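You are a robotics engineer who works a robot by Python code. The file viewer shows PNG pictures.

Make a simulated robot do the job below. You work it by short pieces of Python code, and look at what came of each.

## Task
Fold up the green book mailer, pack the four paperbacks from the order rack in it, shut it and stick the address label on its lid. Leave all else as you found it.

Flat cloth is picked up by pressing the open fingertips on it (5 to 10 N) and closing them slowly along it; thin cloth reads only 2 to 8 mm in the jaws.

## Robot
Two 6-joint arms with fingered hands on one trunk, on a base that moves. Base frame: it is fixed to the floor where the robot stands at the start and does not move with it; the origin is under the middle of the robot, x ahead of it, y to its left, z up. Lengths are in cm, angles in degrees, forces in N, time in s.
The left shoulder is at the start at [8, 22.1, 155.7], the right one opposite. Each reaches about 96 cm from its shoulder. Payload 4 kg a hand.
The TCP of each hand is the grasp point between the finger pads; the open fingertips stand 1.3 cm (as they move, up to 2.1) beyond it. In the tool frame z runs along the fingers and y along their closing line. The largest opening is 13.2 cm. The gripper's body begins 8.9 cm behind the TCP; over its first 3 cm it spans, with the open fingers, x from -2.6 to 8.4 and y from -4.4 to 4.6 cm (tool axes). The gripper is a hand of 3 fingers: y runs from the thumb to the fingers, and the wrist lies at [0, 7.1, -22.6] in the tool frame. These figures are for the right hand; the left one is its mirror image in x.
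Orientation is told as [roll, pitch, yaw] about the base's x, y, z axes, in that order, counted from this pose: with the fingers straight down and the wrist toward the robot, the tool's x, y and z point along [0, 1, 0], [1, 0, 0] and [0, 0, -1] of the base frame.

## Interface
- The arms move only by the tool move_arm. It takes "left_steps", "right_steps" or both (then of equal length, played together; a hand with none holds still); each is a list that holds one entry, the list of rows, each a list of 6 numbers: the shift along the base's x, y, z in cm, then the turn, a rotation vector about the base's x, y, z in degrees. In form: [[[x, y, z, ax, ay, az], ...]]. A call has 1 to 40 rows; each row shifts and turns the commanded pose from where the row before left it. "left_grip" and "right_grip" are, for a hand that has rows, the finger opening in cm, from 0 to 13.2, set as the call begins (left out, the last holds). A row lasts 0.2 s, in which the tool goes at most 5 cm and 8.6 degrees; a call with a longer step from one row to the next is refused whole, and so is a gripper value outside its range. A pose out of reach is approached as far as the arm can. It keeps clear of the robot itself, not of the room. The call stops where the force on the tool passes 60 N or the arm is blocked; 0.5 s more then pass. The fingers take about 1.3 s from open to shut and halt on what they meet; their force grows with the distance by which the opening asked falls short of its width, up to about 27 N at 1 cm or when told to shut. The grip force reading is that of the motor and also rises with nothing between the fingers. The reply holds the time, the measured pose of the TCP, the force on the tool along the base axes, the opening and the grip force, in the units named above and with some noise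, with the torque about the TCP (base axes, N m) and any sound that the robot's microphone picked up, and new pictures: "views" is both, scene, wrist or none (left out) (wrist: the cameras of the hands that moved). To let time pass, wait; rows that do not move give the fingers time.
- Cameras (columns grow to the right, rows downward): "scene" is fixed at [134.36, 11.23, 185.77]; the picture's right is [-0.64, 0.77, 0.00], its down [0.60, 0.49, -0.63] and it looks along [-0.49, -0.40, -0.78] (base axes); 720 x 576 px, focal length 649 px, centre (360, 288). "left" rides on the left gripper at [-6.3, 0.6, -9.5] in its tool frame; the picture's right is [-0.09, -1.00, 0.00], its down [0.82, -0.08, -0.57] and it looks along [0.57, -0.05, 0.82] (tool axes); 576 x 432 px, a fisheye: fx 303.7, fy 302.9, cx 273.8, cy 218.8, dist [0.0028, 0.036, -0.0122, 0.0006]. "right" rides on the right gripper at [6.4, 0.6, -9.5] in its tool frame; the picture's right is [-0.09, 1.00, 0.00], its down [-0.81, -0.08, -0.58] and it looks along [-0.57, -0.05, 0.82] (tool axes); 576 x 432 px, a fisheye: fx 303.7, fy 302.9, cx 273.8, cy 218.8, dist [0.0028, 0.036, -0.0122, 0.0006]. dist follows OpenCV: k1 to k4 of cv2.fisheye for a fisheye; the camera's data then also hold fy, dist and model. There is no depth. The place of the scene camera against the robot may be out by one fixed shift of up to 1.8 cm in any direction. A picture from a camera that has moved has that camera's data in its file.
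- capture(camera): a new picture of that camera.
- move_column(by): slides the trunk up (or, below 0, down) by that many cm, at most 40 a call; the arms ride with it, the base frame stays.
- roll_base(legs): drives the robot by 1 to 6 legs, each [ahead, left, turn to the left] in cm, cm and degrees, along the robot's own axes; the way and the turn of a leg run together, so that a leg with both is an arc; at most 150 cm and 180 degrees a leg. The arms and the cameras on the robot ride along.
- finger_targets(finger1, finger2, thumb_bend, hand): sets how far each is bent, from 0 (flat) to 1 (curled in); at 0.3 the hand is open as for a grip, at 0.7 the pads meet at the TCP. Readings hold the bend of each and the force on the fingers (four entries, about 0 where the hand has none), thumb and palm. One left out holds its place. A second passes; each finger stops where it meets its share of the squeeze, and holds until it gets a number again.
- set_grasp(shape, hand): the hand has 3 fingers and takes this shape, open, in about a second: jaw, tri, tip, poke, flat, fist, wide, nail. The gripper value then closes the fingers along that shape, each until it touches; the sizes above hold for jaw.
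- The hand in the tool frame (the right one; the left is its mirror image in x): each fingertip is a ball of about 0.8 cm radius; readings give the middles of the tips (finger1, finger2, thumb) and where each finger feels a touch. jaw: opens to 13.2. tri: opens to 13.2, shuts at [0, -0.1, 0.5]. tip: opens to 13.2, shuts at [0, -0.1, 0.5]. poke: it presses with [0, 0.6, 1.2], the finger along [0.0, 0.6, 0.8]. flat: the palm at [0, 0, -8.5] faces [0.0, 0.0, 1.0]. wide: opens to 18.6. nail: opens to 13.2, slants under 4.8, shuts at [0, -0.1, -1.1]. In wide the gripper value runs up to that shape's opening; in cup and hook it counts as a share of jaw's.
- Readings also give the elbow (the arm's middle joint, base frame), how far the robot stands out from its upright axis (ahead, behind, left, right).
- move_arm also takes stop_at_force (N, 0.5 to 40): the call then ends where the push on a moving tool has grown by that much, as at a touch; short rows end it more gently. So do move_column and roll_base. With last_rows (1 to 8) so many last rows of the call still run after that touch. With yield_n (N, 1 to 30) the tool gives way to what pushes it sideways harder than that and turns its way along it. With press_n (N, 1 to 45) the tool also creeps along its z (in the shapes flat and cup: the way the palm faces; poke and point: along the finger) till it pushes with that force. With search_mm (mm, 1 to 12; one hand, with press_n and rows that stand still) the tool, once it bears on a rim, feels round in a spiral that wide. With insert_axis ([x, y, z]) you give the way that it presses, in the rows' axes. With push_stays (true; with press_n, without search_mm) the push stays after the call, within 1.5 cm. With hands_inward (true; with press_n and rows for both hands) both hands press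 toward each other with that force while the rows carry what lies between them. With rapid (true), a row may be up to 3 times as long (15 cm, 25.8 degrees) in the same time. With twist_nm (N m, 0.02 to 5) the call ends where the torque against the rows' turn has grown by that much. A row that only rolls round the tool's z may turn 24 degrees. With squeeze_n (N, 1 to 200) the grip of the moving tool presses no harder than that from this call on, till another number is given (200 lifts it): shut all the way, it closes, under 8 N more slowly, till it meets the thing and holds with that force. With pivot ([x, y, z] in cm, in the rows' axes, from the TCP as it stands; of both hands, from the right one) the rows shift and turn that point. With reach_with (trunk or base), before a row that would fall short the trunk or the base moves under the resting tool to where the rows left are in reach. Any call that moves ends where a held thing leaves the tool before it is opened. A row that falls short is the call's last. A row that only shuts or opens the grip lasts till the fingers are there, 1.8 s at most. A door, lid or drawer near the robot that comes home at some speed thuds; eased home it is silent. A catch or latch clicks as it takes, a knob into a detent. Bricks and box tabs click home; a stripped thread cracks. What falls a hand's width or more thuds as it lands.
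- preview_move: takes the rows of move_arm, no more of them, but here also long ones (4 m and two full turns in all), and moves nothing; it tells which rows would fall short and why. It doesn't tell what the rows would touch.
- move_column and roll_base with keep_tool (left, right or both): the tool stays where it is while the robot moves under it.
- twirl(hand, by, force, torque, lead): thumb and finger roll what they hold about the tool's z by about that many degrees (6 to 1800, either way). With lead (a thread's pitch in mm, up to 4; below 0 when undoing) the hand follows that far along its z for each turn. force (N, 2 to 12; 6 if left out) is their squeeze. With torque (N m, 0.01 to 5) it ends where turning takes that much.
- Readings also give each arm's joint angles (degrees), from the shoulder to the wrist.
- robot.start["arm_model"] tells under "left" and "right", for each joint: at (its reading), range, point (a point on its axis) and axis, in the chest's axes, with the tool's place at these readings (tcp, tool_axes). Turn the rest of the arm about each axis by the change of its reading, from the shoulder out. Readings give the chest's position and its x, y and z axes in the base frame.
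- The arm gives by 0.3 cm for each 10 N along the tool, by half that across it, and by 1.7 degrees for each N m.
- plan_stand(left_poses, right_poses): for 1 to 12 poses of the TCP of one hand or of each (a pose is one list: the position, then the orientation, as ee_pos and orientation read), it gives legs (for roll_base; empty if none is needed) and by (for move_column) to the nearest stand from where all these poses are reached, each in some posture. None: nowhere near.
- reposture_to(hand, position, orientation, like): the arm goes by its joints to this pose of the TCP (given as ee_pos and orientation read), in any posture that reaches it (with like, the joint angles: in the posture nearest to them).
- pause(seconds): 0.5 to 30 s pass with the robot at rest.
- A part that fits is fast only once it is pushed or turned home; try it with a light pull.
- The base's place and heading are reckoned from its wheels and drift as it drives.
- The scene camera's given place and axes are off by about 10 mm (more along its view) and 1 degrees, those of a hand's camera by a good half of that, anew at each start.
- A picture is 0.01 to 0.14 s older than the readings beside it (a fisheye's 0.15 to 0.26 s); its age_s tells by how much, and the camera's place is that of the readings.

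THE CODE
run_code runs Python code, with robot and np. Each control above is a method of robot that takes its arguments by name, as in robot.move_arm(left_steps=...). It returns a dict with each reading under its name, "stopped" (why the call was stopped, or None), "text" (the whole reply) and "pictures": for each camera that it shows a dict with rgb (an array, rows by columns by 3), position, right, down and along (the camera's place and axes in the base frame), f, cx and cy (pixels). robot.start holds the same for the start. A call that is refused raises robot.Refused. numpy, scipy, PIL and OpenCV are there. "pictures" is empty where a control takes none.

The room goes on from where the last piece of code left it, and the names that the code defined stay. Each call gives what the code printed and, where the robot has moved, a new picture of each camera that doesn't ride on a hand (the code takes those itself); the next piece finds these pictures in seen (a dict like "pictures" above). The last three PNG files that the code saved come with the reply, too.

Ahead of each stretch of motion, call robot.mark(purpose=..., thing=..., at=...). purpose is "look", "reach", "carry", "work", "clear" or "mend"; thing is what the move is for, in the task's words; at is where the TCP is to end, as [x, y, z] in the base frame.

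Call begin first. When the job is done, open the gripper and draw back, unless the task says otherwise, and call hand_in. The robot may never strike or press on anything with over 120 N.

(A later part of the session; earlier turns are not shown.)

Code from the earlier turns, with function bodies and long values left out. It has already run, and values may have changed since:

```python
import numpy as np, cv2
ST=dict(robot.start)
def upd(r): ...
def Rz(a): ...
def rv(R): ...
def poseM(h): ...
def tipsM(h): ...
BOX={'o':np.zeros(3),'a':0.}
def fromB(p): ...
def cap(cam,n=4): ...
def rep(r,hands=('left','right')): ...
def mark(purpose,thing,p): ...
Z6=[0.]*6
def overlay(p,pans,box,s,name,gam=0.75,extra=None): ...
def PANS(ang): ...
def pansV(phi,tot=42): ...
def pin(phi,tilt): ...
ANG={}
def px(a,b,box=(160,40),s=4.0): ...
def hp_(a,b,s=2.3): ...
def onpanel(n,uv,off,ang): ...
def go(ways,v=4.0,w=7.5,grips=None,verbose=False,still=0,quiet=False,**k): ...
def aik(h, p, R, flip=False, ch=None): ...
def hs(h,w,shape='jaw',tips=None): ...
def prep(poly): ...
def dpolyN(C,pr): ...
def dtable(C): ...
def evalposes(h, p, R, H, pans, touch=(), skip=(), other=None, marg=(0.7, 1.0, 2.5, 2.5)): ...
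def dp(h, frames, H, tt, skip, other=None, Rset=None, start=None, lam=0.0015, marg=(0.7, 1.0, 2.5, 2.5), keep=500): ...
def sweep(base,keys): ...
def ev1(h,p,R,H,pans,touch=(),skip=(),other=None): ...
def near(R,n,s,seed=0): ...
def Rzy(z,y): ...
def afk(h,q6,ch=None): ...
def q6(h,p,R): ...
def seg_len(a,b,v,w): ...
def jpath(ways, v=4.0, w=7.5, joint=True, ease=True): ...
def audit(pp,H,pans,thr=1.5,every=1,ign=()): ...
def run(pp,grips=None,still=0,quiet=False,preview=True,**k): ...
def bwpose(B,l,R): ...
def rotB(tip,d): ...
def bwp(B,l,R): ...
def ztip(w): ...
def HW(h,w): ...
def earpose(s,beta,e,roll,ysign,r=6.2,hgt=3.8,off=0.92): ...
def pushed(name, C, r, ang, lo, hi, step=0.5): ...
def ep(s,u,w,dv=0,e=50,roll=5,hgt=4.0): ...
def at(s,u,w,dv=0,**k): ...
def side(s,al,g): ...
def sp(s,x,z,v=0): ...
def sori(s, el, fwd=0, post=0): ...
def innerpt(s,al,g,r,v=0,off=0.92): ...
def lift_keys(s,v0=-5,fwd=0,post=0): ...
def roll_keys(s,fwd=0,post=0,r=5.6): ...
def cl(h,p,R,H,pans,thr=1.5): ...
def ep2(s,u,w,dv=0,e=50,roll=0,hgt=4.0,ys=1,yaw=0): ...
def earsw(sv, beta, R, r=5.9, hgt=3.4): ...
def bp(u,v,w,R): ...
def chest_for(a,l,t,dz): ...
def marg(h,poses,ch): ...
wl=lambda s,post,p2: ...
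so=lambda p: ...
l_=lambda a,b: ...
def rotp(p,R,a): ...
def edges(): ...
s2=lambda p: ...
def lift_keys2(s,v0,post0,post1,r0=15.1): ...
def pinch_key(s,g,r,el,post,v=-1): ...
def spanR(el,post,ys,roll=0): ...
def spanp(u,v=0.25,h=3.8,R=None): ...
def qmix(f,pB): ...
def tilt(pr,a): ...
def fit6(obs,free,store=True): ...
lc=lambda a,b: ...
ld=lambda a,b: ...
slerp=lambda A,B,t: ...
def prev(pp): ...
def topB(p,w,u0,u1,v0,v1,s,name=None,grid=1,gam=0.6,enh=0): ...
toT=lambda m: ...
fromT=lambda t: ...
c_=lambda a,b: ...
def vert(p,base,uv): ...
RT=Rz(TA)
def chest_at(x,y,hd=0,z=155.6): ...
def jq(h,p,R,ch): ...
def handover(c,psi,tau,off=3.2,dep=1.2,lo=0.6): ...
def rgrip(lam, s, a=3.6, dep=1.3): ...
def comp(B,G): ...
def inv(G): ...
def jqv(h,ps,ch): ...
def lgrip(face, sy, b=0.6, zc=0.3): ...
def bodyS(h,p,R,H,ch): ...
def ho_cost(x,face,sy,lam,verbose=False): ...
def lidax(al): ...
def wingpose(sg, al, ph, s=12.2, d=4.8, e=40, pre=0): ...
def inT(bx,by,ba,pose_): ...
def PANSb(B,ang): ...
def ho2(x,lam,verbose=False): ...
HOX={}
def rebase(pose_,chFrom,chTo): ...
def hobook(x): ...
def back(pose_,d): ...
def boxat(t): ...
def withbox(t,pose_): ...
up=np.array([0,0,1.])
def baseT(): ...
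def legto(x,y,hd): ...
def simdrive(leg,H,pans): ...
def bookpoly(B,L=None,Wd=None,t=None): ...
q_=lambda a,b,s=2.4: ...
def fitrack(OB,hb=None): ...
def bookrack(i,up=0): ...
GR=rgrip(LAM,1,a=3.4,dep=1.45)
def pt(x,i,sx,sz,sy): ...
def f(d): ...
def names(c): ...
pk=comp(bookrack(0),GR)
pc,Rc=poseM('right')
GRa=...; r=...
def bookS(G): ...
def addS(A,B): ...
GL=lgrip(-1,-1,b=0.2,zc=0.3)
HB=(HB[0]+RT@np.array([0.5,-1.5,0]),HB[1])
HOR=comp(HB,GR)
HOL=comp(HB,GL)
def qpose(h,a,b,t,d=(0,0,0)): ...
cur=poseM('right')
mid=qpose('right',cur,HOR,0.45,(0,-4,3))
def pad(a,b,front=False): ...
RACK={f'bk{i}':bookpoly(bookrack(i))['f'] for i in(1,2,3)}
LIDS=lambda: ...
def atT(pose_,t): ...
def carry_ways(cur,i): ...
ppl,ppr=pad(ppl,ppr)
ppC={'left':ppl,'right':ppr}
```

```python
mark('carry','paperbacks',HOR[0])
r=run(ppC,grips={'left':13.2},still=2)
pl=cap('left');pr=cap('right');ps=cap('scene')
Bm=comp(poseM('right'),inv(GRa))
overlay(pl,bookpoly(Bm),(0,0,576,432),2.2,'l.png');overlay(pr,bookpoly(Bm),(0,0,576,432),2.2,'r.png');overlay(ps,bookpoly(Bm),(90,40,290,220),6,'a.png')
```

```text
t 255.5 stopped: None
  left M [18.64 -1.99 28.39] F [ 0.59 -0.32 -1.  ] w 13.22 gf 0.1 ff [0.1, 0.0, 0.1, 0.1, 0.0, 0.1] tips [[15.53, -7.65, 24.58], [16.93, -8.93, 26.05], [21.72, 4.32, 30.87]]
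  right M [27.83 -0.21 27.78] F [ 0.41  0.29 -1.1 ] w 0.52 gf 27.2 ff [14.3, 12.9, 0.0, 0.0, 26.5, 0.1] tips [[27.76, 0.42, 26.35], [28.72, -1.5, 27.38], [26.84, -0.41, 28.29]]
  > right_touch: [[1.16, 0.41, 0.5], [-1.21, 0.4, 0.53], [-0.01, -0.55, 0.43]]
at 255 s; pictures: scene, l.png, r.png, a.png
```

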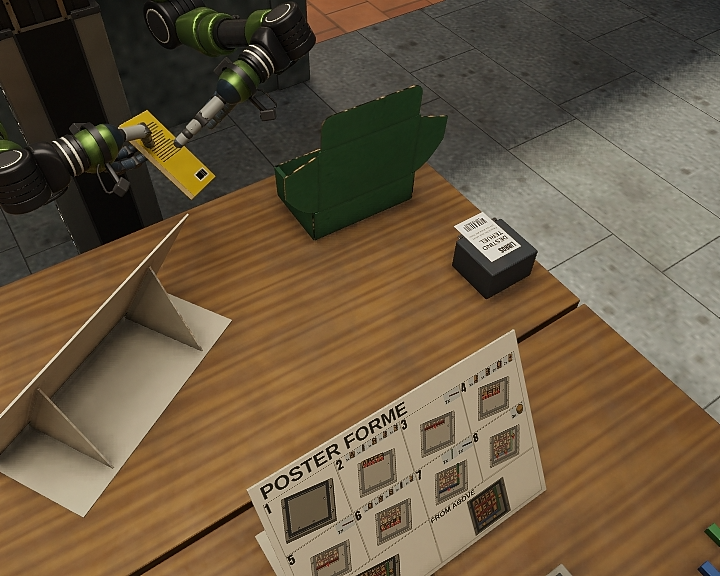

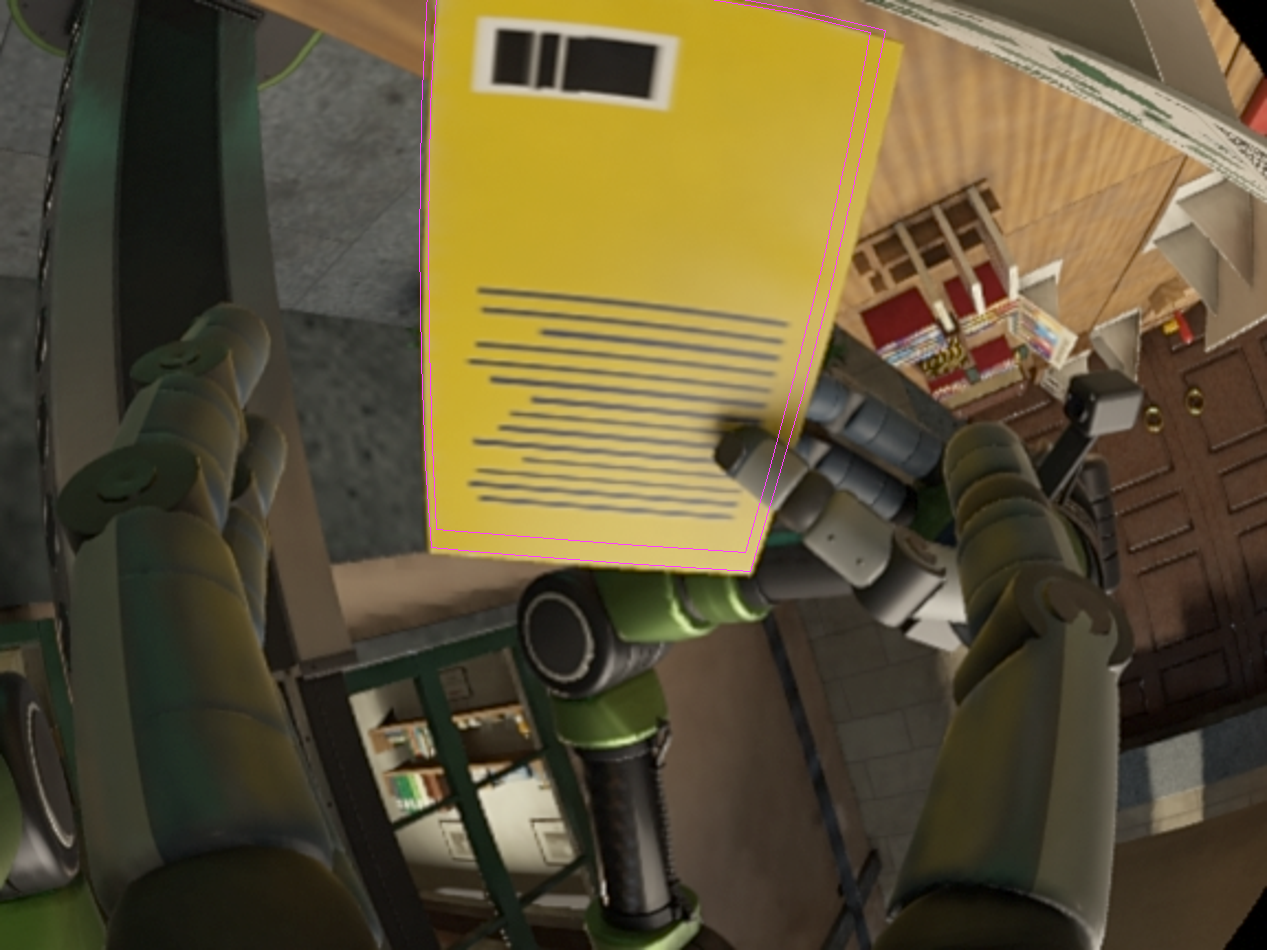

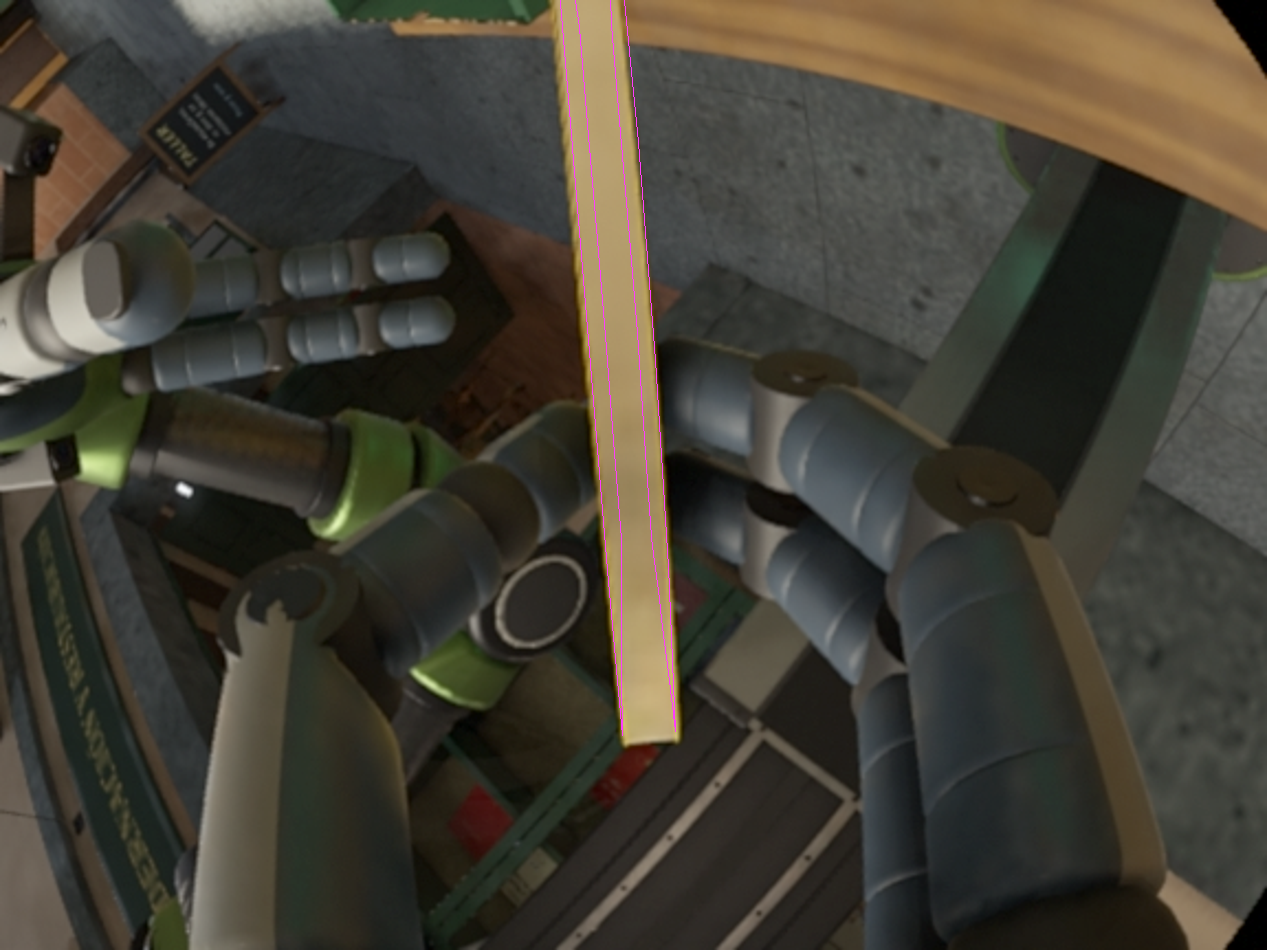

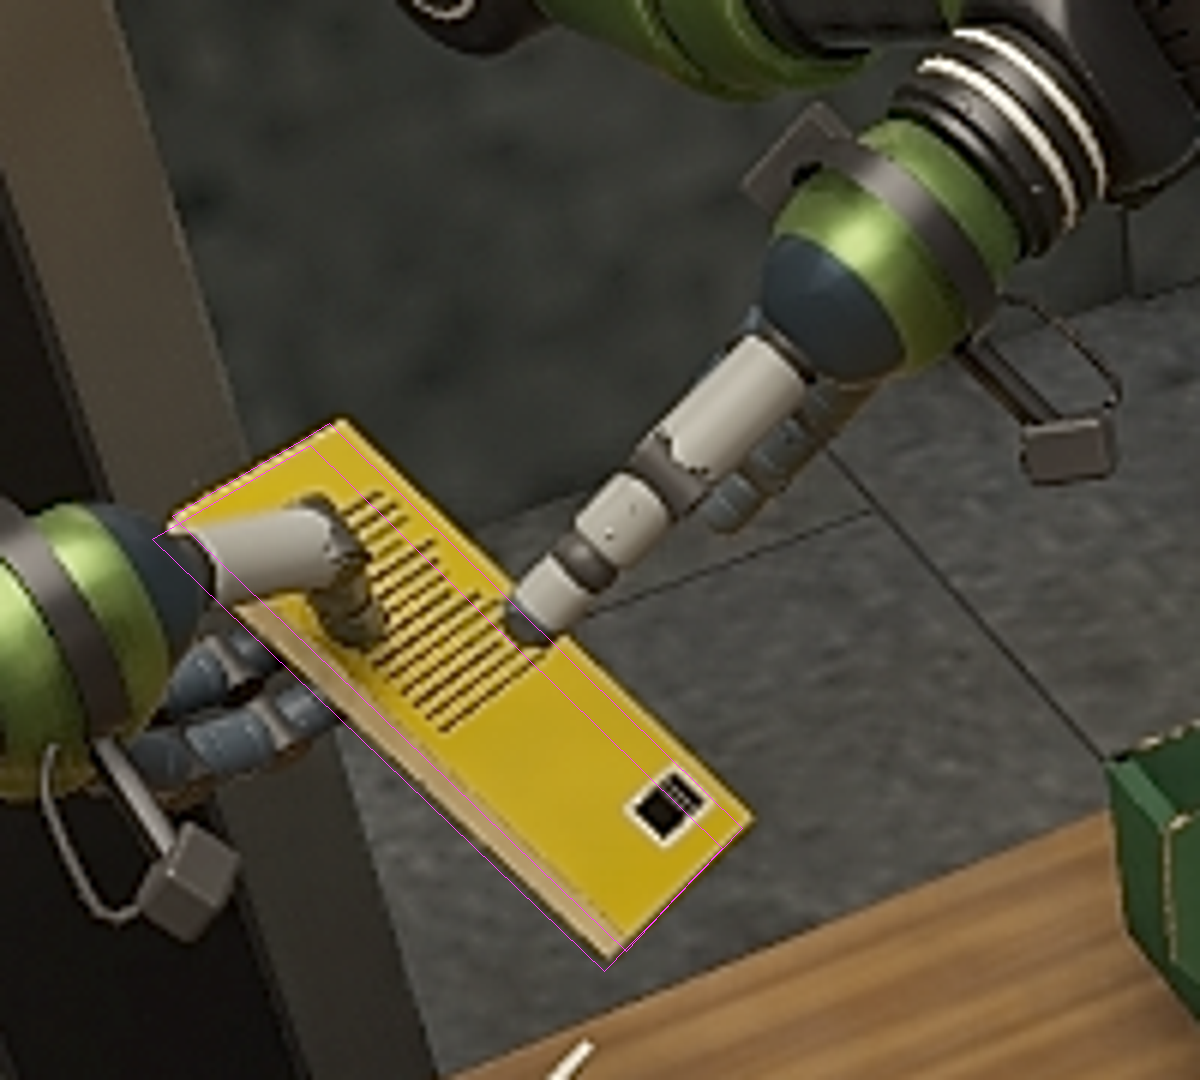

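```python
GL=lgrip(-1,-1,b=0.2,zc=0.25)
tg=comp(Bm,GL);tg=(tg[0]-0.15*tg[1][:,1],tg[1]);pc,Rc=poseM('left')
mark('reach','paperbacks',tg[0])
r=run({'left':[(pc+(tg[0]-pc)*t,slerp(Rc,tg[1],t)) for t in(0.15,0.42,0.7,0.9,1)]},grips={'left':12.6})
pl=cap('left');pr=cap('right')
Bm=comp(poseM('right'),inv(GRa));print([(Bm[1].T@(t-Bm[0])).round(2) for t in tipsM('left')])
overlay(pl,bookpoly(Bm),(0,0,576,432),2.2,'l.png',extra=tipsM('left'));overlay(pr,bookpoly(Bm),(100,0,420,240),4,'r.png',extra=tipsM('left'))
```

```text
t 256.9 stopped: None
  left M [23.7  -2.06 23.91] F [0.19 0.25 0.2 ] w 12.53 gf 0.1 ff [0.0, 0.1, 0.1, 0.0, 0.1, 0.1] tips [[20.73, -7.51, 20.2], [22.14, -8.76, 21.71], [26.68, 4.11, 26.26]]
  right M [27.85 -0.18 27.78] F [ 0.79  0.79 -1.7 ] w 0.52 gf 27.1 ff [14.4, 12.9, 0.0, 0.0, 26.5, 0.1] tips [[27.78, 0.44, 26.35], [28.73, -1.48, 27.38], [26.85, -0.38, 28.29]]
  > right_touch: [[1.08, 0.37, 0.51], [-1.15, 0.36, 0.53], [0.01, -0.63, 0.4]]
[array([ 1.39, -7.14,  0.1 ]), array([-1.02, -7.13,  0.15]), array([0.24, 7.2 , 0.04])]
at 257 s; pictures: scene, l.png, r.png
```

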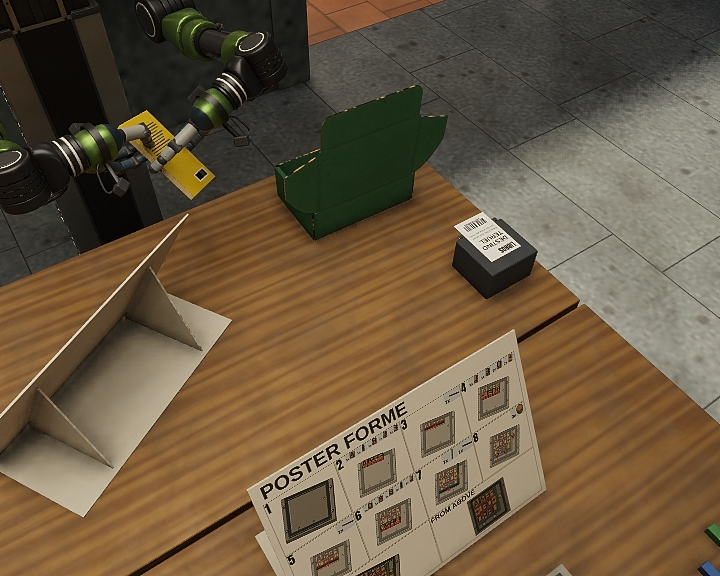

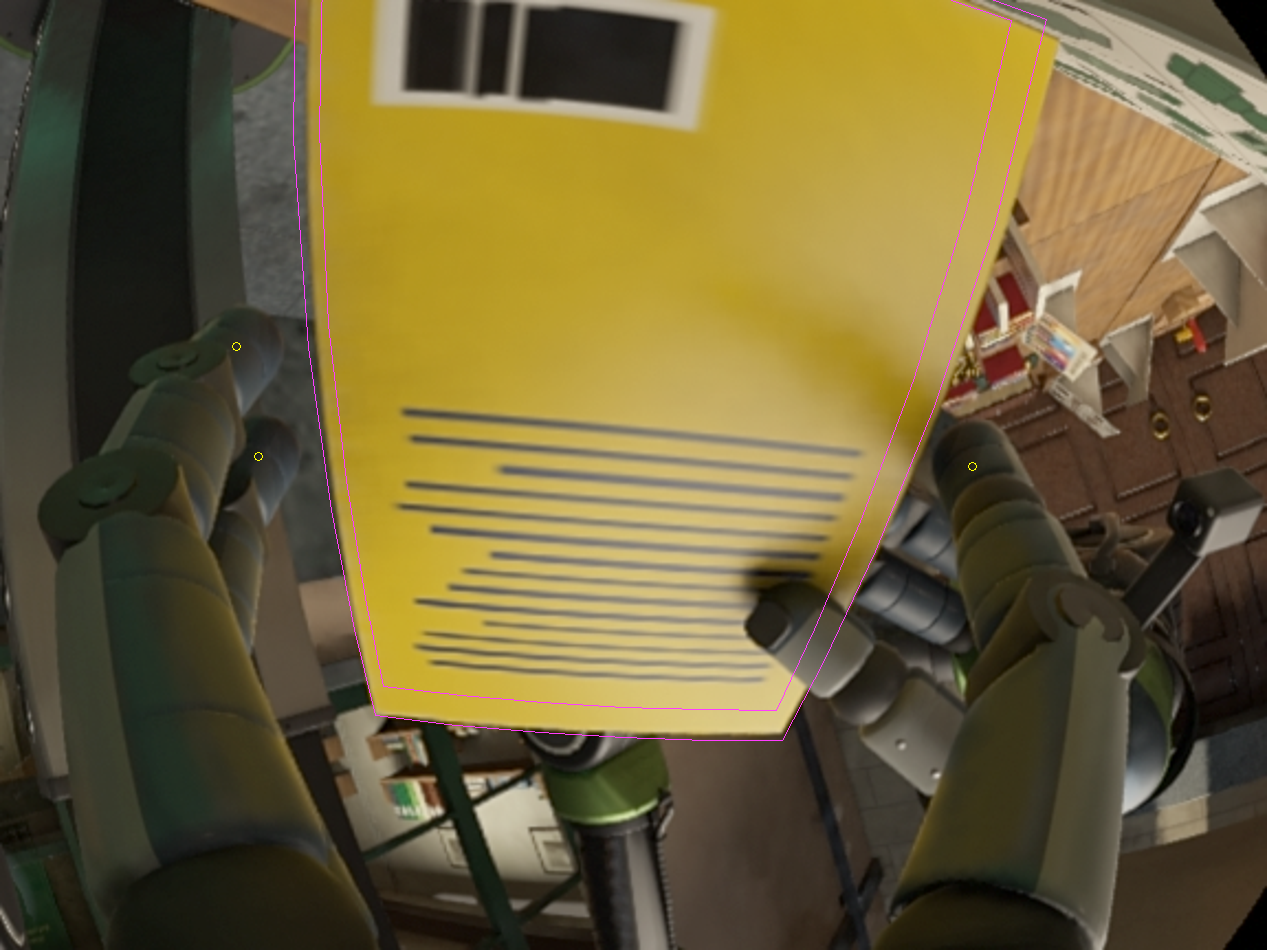

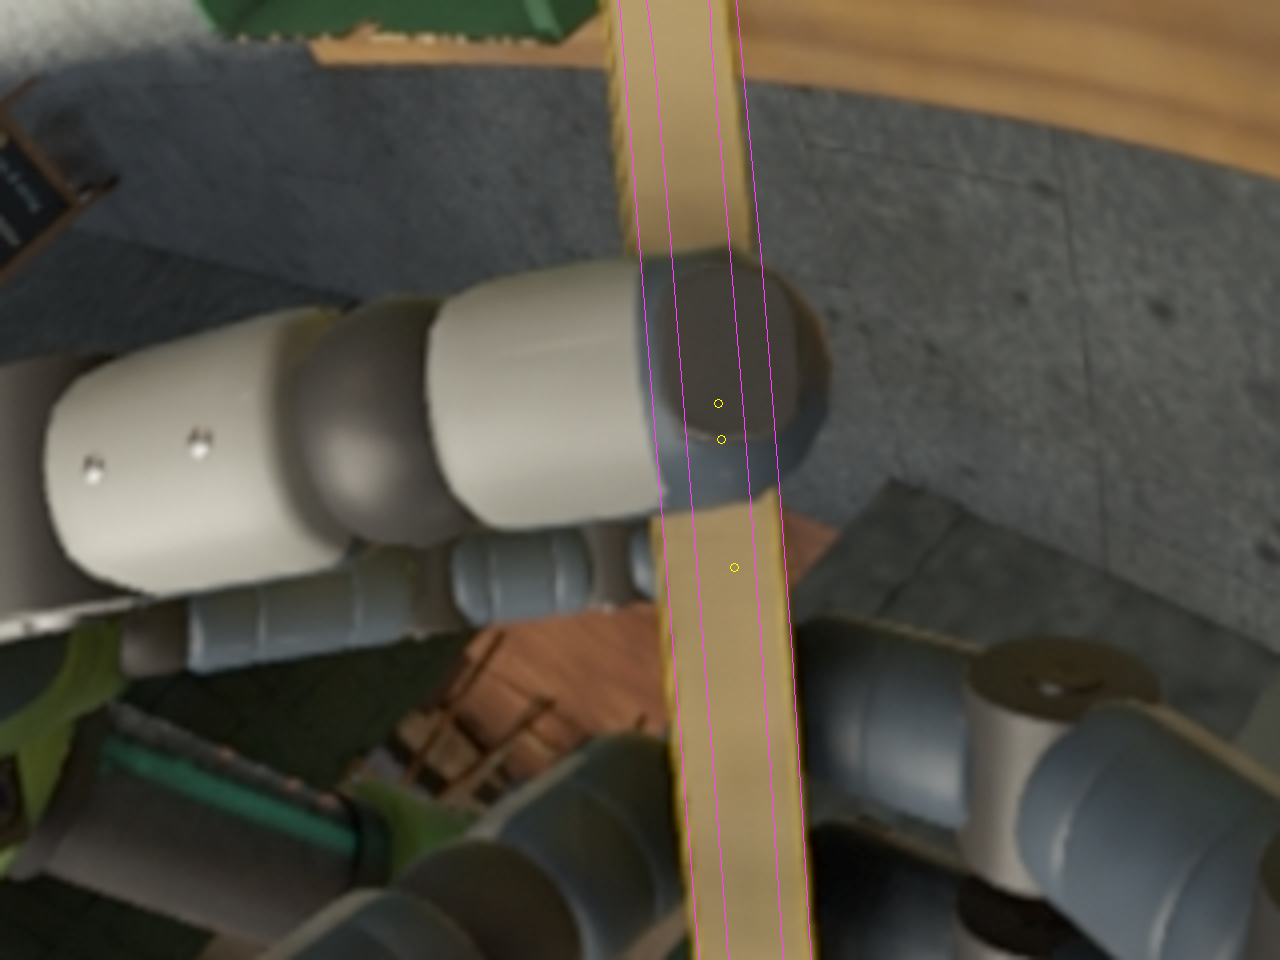

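```python
tg2=(tg[0]-0.25*tg[1][:,1],tg[1])
r=run({'left':[tg2]},grips={'left':0},still=3,squeeze_n=15)
pl=cap('left');pr=cap('right')
Bm=comp(poseM('right'),inv(GRa));print([(Bm[1].T@(t-Bm[0])).round(2) for t in tipsM('left')])
overlay(pl,bookpoly(Bm),(0,0,576,432),2.0,'l.png');overlay(pr,{},(100,0,420,240),3.5,'r.png')
```

```text
t 258.2 stopped: None
  left M [24.06 -1.55 23.92] F [ 0.17 -1.47  0.  ] w 10.62 gf 14.7 ff [3.5, 4.3, 0.0, 0.1, 6.2, 0.0] tips [[21.45, -6.31, 20.45], [22.79, -7.61, 22.07], [26.57, 3.58, 25.94]]
  right M [27.86 -0.16 27.81] F [ 1.32  1.78 -0.4 ] w 0.53 gf 27.5 ff [14.4, 12.9, 0.0, 0.0, 27.1, 0.1] tips [[27.78, 0.47, 26.38], [28.83, -1.29, 27.45], [26.86, -0.35, 28.32]]
  > left_touch: [[-1.09, 5.71, 0.33], [1.22, 5.8, 0.22], [0.0, -5.32, -0.02]]
  > right_touch: [[1.04, 0.41, 0.45], [-1.15, 0.43, 0.45], [0.06, -0.6, 0.38]]
[array([ 1.46, -5.8 ,  0.44]), array([-1.01, -5.81,  0.37]), array([0.24, 6.56, 0.2 ])]
at 258 s; pictures: scene, l.png, r.png
```

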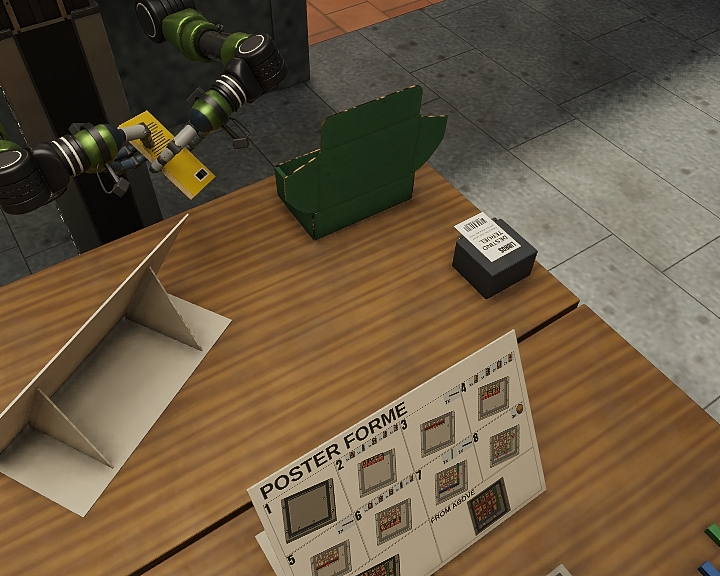

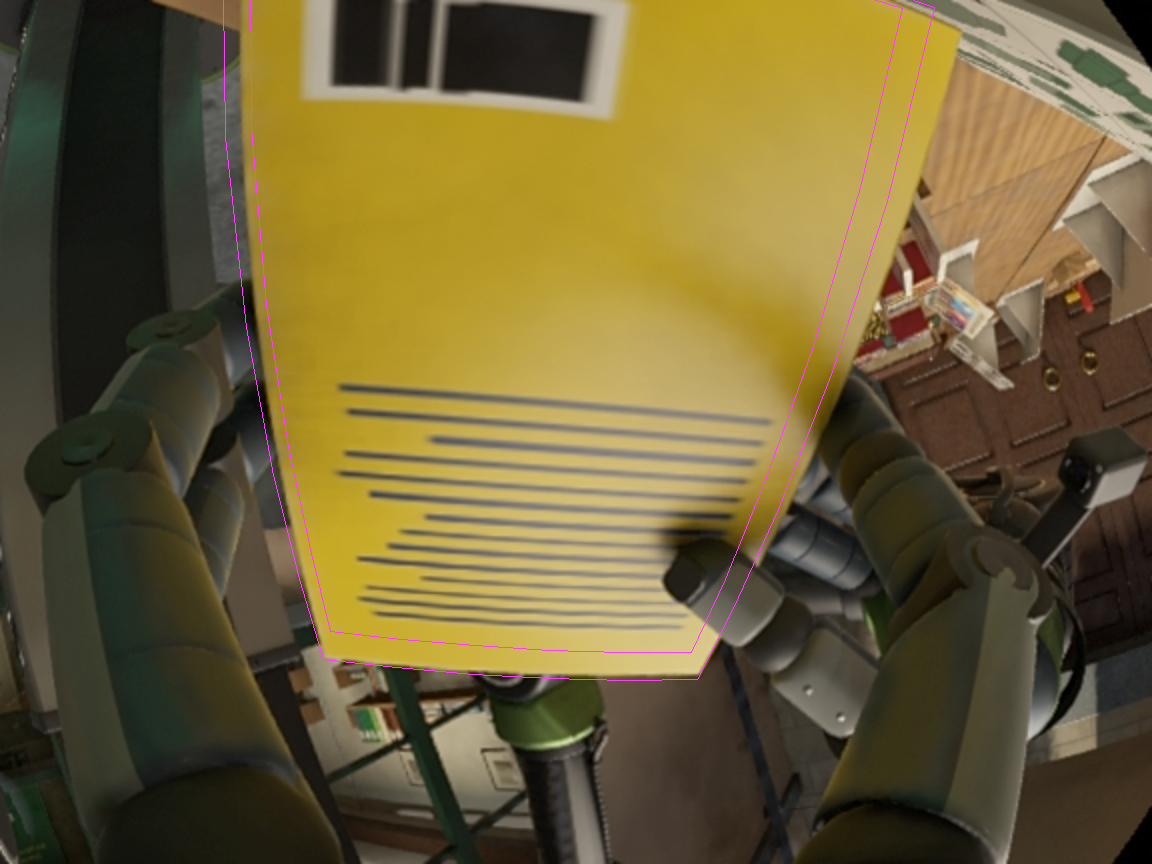

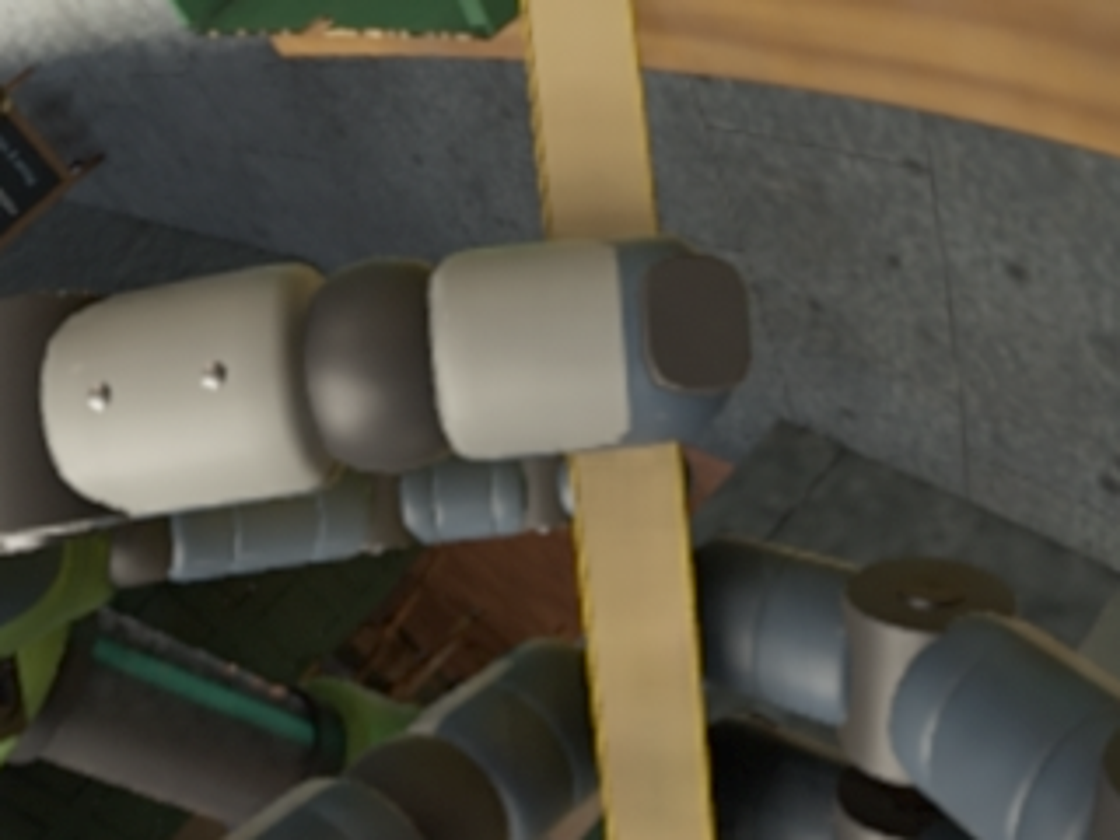

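```python
BOX['o']=fromB((0.5,0.1,0));ANG['lid']=0.5
Rbx=Rz(BOX['a'])@Rzy((0,0,-1),(0,-1,0))
GLa=lgrip(-1,-1,b=0.2,zc=0.05)
def split_paths(i_next,hpre=13.0):
    cl_,cr_=poseM('left'),poseM('right')
    pre=(fromB((-0.2,-0.3,hpre)),Rbx)
    m1=atT(qpose('left',cl_,pre,0.5),(39,11,19.5))
    ppl=[cl_]*4+jpath({'left':[m1,pre]},v=4,w=7.5)['left']
    if i_next is None: return ppl,None
    pk=comp(bookrack(i_next),GR);pre_r=(pk[0]+3.6*up,pk[1])
    w2=atT(qpose('right',cr_,pre_r,0.5),(92,13+1.5*i_next,24));w1=(qpose('right',cr_,pre_r,0.9)[0],qpose('right',cr_,pre_r,0.92)[1]);t_=toT(pre_r[0]);w1=atT(w1,t_+np.array([-6,-0.6,4]))
    ppr=[cr_]*2+jpath({'right':[back(cr_,3.5),w2,w1,pre_r]},v=[2.5,4.6,4.6,3.2],w=8)['right']
    return ppl,ppr
ppl,ppr=split_paths(1);print(len(ppl),len(ppr));ppl,ppr=pad(ppl,ppr);ppD={'left':ppl,'right':ppr}
BOXP=lambda:{k:v for k,v in PANS(ANG).items() if k in('lid','wL','wR','T','F','PR','PL','B')}
audit(ppD,{'left':addS(HW('left',10.8),bookS(GLa)),'right':HW('right',2.4)},{**RACK,**BOXP()},3)
print(prev(ppD))
```

```text
15 21
left 21 rows ok True qmin [  7. -10. 106.  22. -87. 145.] qmax [ 33.  -3. 118.  72. -69. 148.]
right 21 rows ok True qmin [ -5.  -3.  86.  18. -98. 124.] qmax [ 45.  13. 118.  92. -58. 133.]
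  0  hands 0.6
  1  hands 0.6
  2  hands 0.6
  3  hands 1.4
  13  L{'lid': 2.6}
  14  L{'lid': 2.0}
  15  L{'lid': 2.0}
  16  L{'lid': 2.0}
  17  L{'lid': 2.0}
  18  L{'lid': 2.0}
  19  L{'lid': 2.0} R{'bk1': 2.4}
  20  L{'lid': 2.0} R{'bk1': 1.4, 'bk2': 2.4}
every row is in reach
at 258 s; pictures: scene
```

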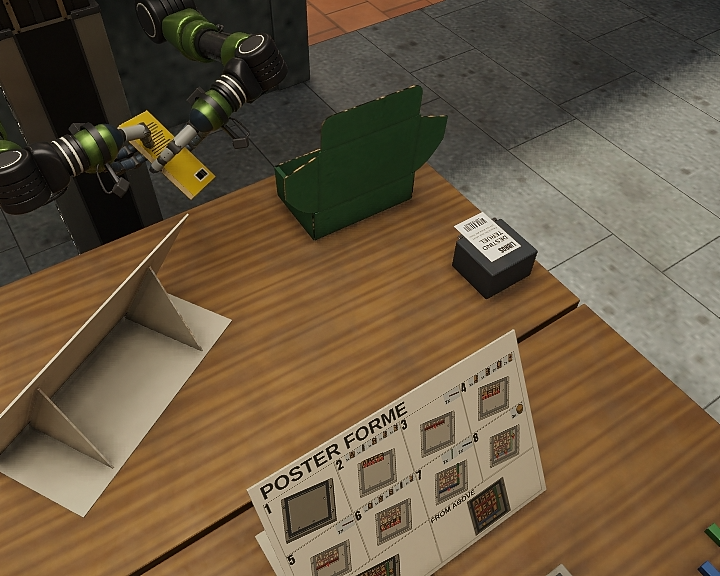

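```python
mark('carry','paperbacks',fromB((0,0,1.3)))
r=run(ppD,grips={'right':2.4},squeeze_n=22,still=1)
pl=cap('left');pr=cap('right');ps=cap('scene')
Bl=comp(poseM('left'),inv(GLa))
overlay(pl,{**bookpoly(Bl),**{k:v for k,v in PANS(ANG).items() if k in('base','F','B','PL','PR','lid')}},(0,0,576,432),2.2,'l.png')
P_={}
for i in range(1,4): P_.update({k+str(i):v for k,v in bookpoly(bookrack(i)).items()})
overlay(pr,P_,(0,0,576,432),2.0,'r.png');overlay(ps,{**bookpoly(Bl),**BOXP()},(230,40,470,250),5,'a.png')
```

```text
t 263.9 stopped: None
  left M [-10.94  -8.69  13.13] F [-0.09 -0.92 -0.4 ] w 10.53 gf 22.1 ff [9.8, 10.7, 0.0, 0.0, 20.5, 0.0] tips [[-10.14, -15.03, 12.63], [-7.83, -14.22, 12.68], [-12.74, -3.09, 12.69]]
  right M [88.15 25.4  13.98] F [-0.04 -0.64 -0.3 ] w 2.42 gf 0.0 ff [0.0, 0.1, 0.0, 0.0, 0.0, 0.0] tips [[89.96, 23.85, 13.87], [87.8, 23.15, 13.06], [87.72, 27.43, 13.61]]
  > left_touch: [[-1.15, 5.68, 0.14], [1.15, 5.65, 0.29], [0.12, -5.26, 0.11]]
at 264 s; pictures: scene, l.png, r.png, a.png
```

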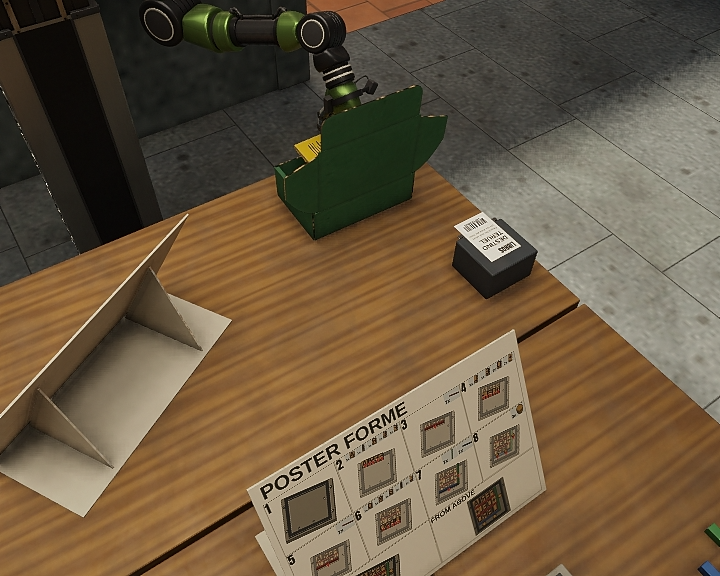

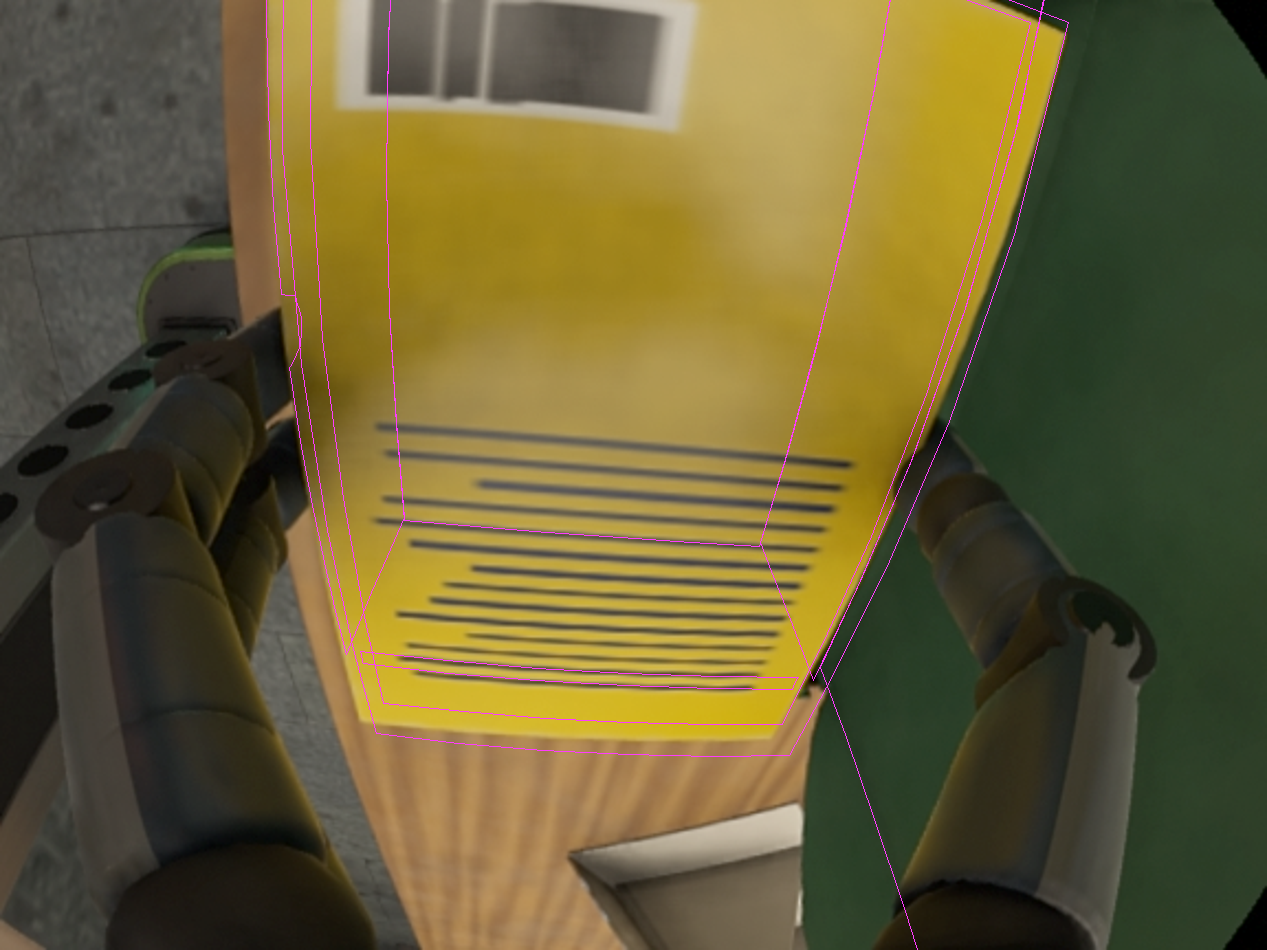

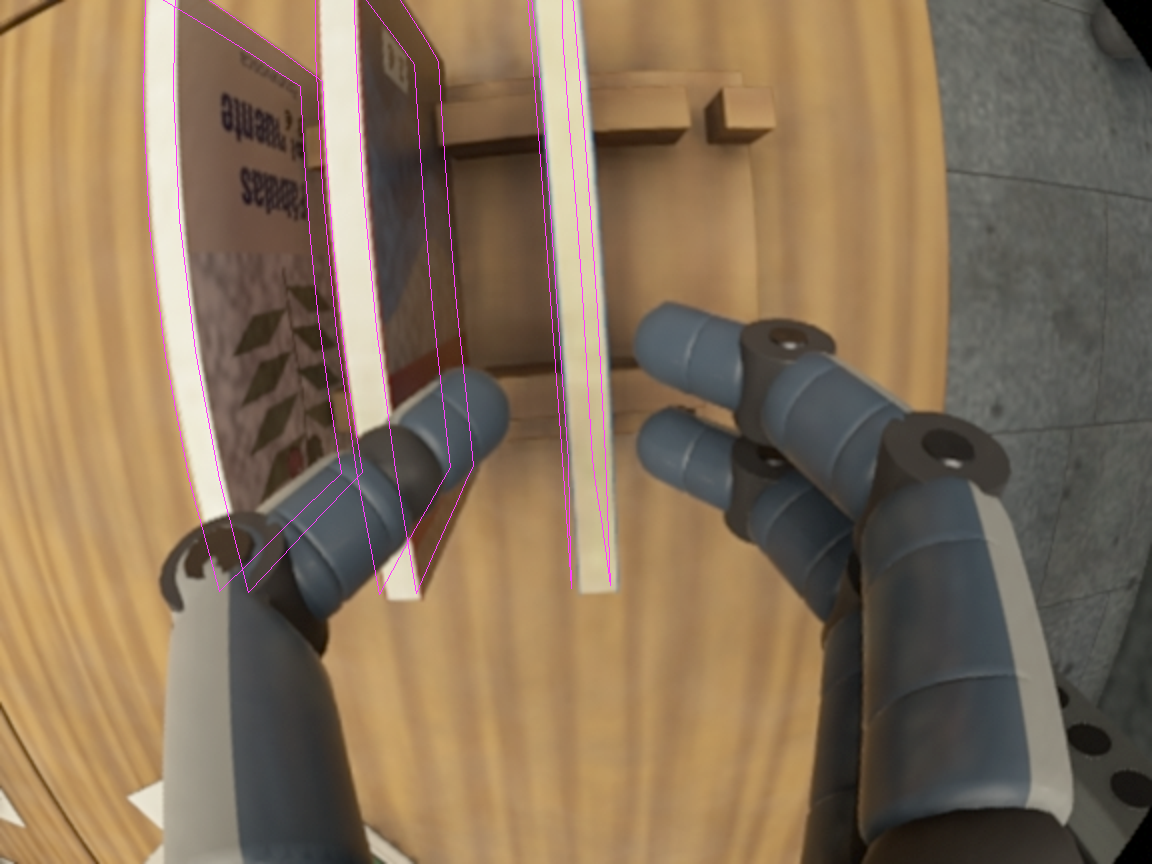

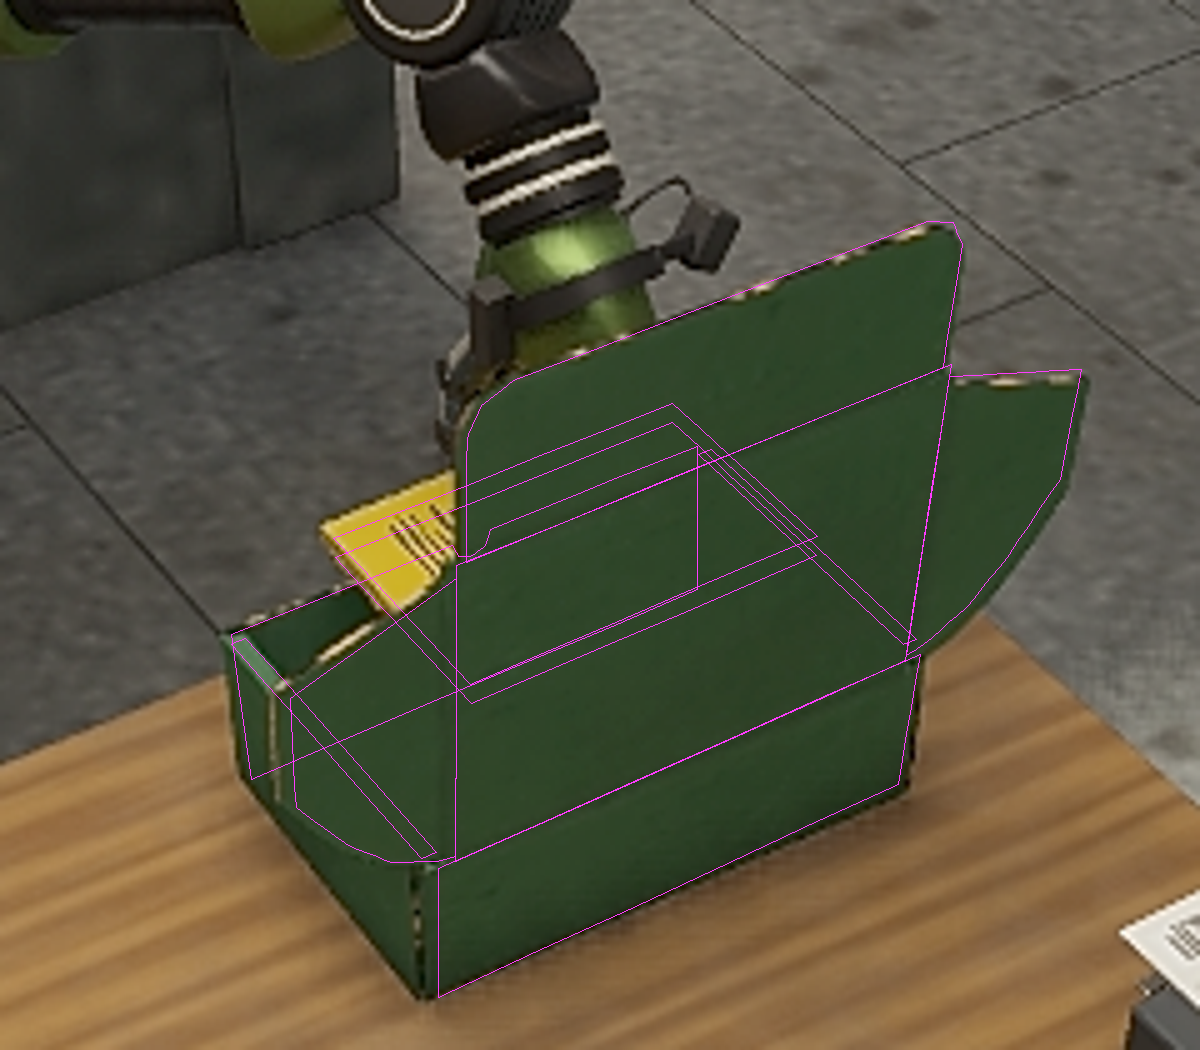

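```python
def enh(p_,box,s,name,lo=0,hi=90,pans=None):
    q=dict(p_);q['rgb']=np.clip((p_['rgb'].astype(float)-lo)/(hi-lo),0,1)*255;overlay(q,pans or {},box,s,name,1.0)
pl=cap('left',8)
enh(pl,(340,0,576,432),3,'l.png',10,70,{k:v for k,v in PANS(ANG).items() if k in('lid','wR')})
enh(pl,(340,0,576,432),3,'b.png',10,70)
overlay(ps,{},(260,70,460,250),6,'a.png')
```

```text
at 264 s; pictures: l.png, b.png, a.png
```

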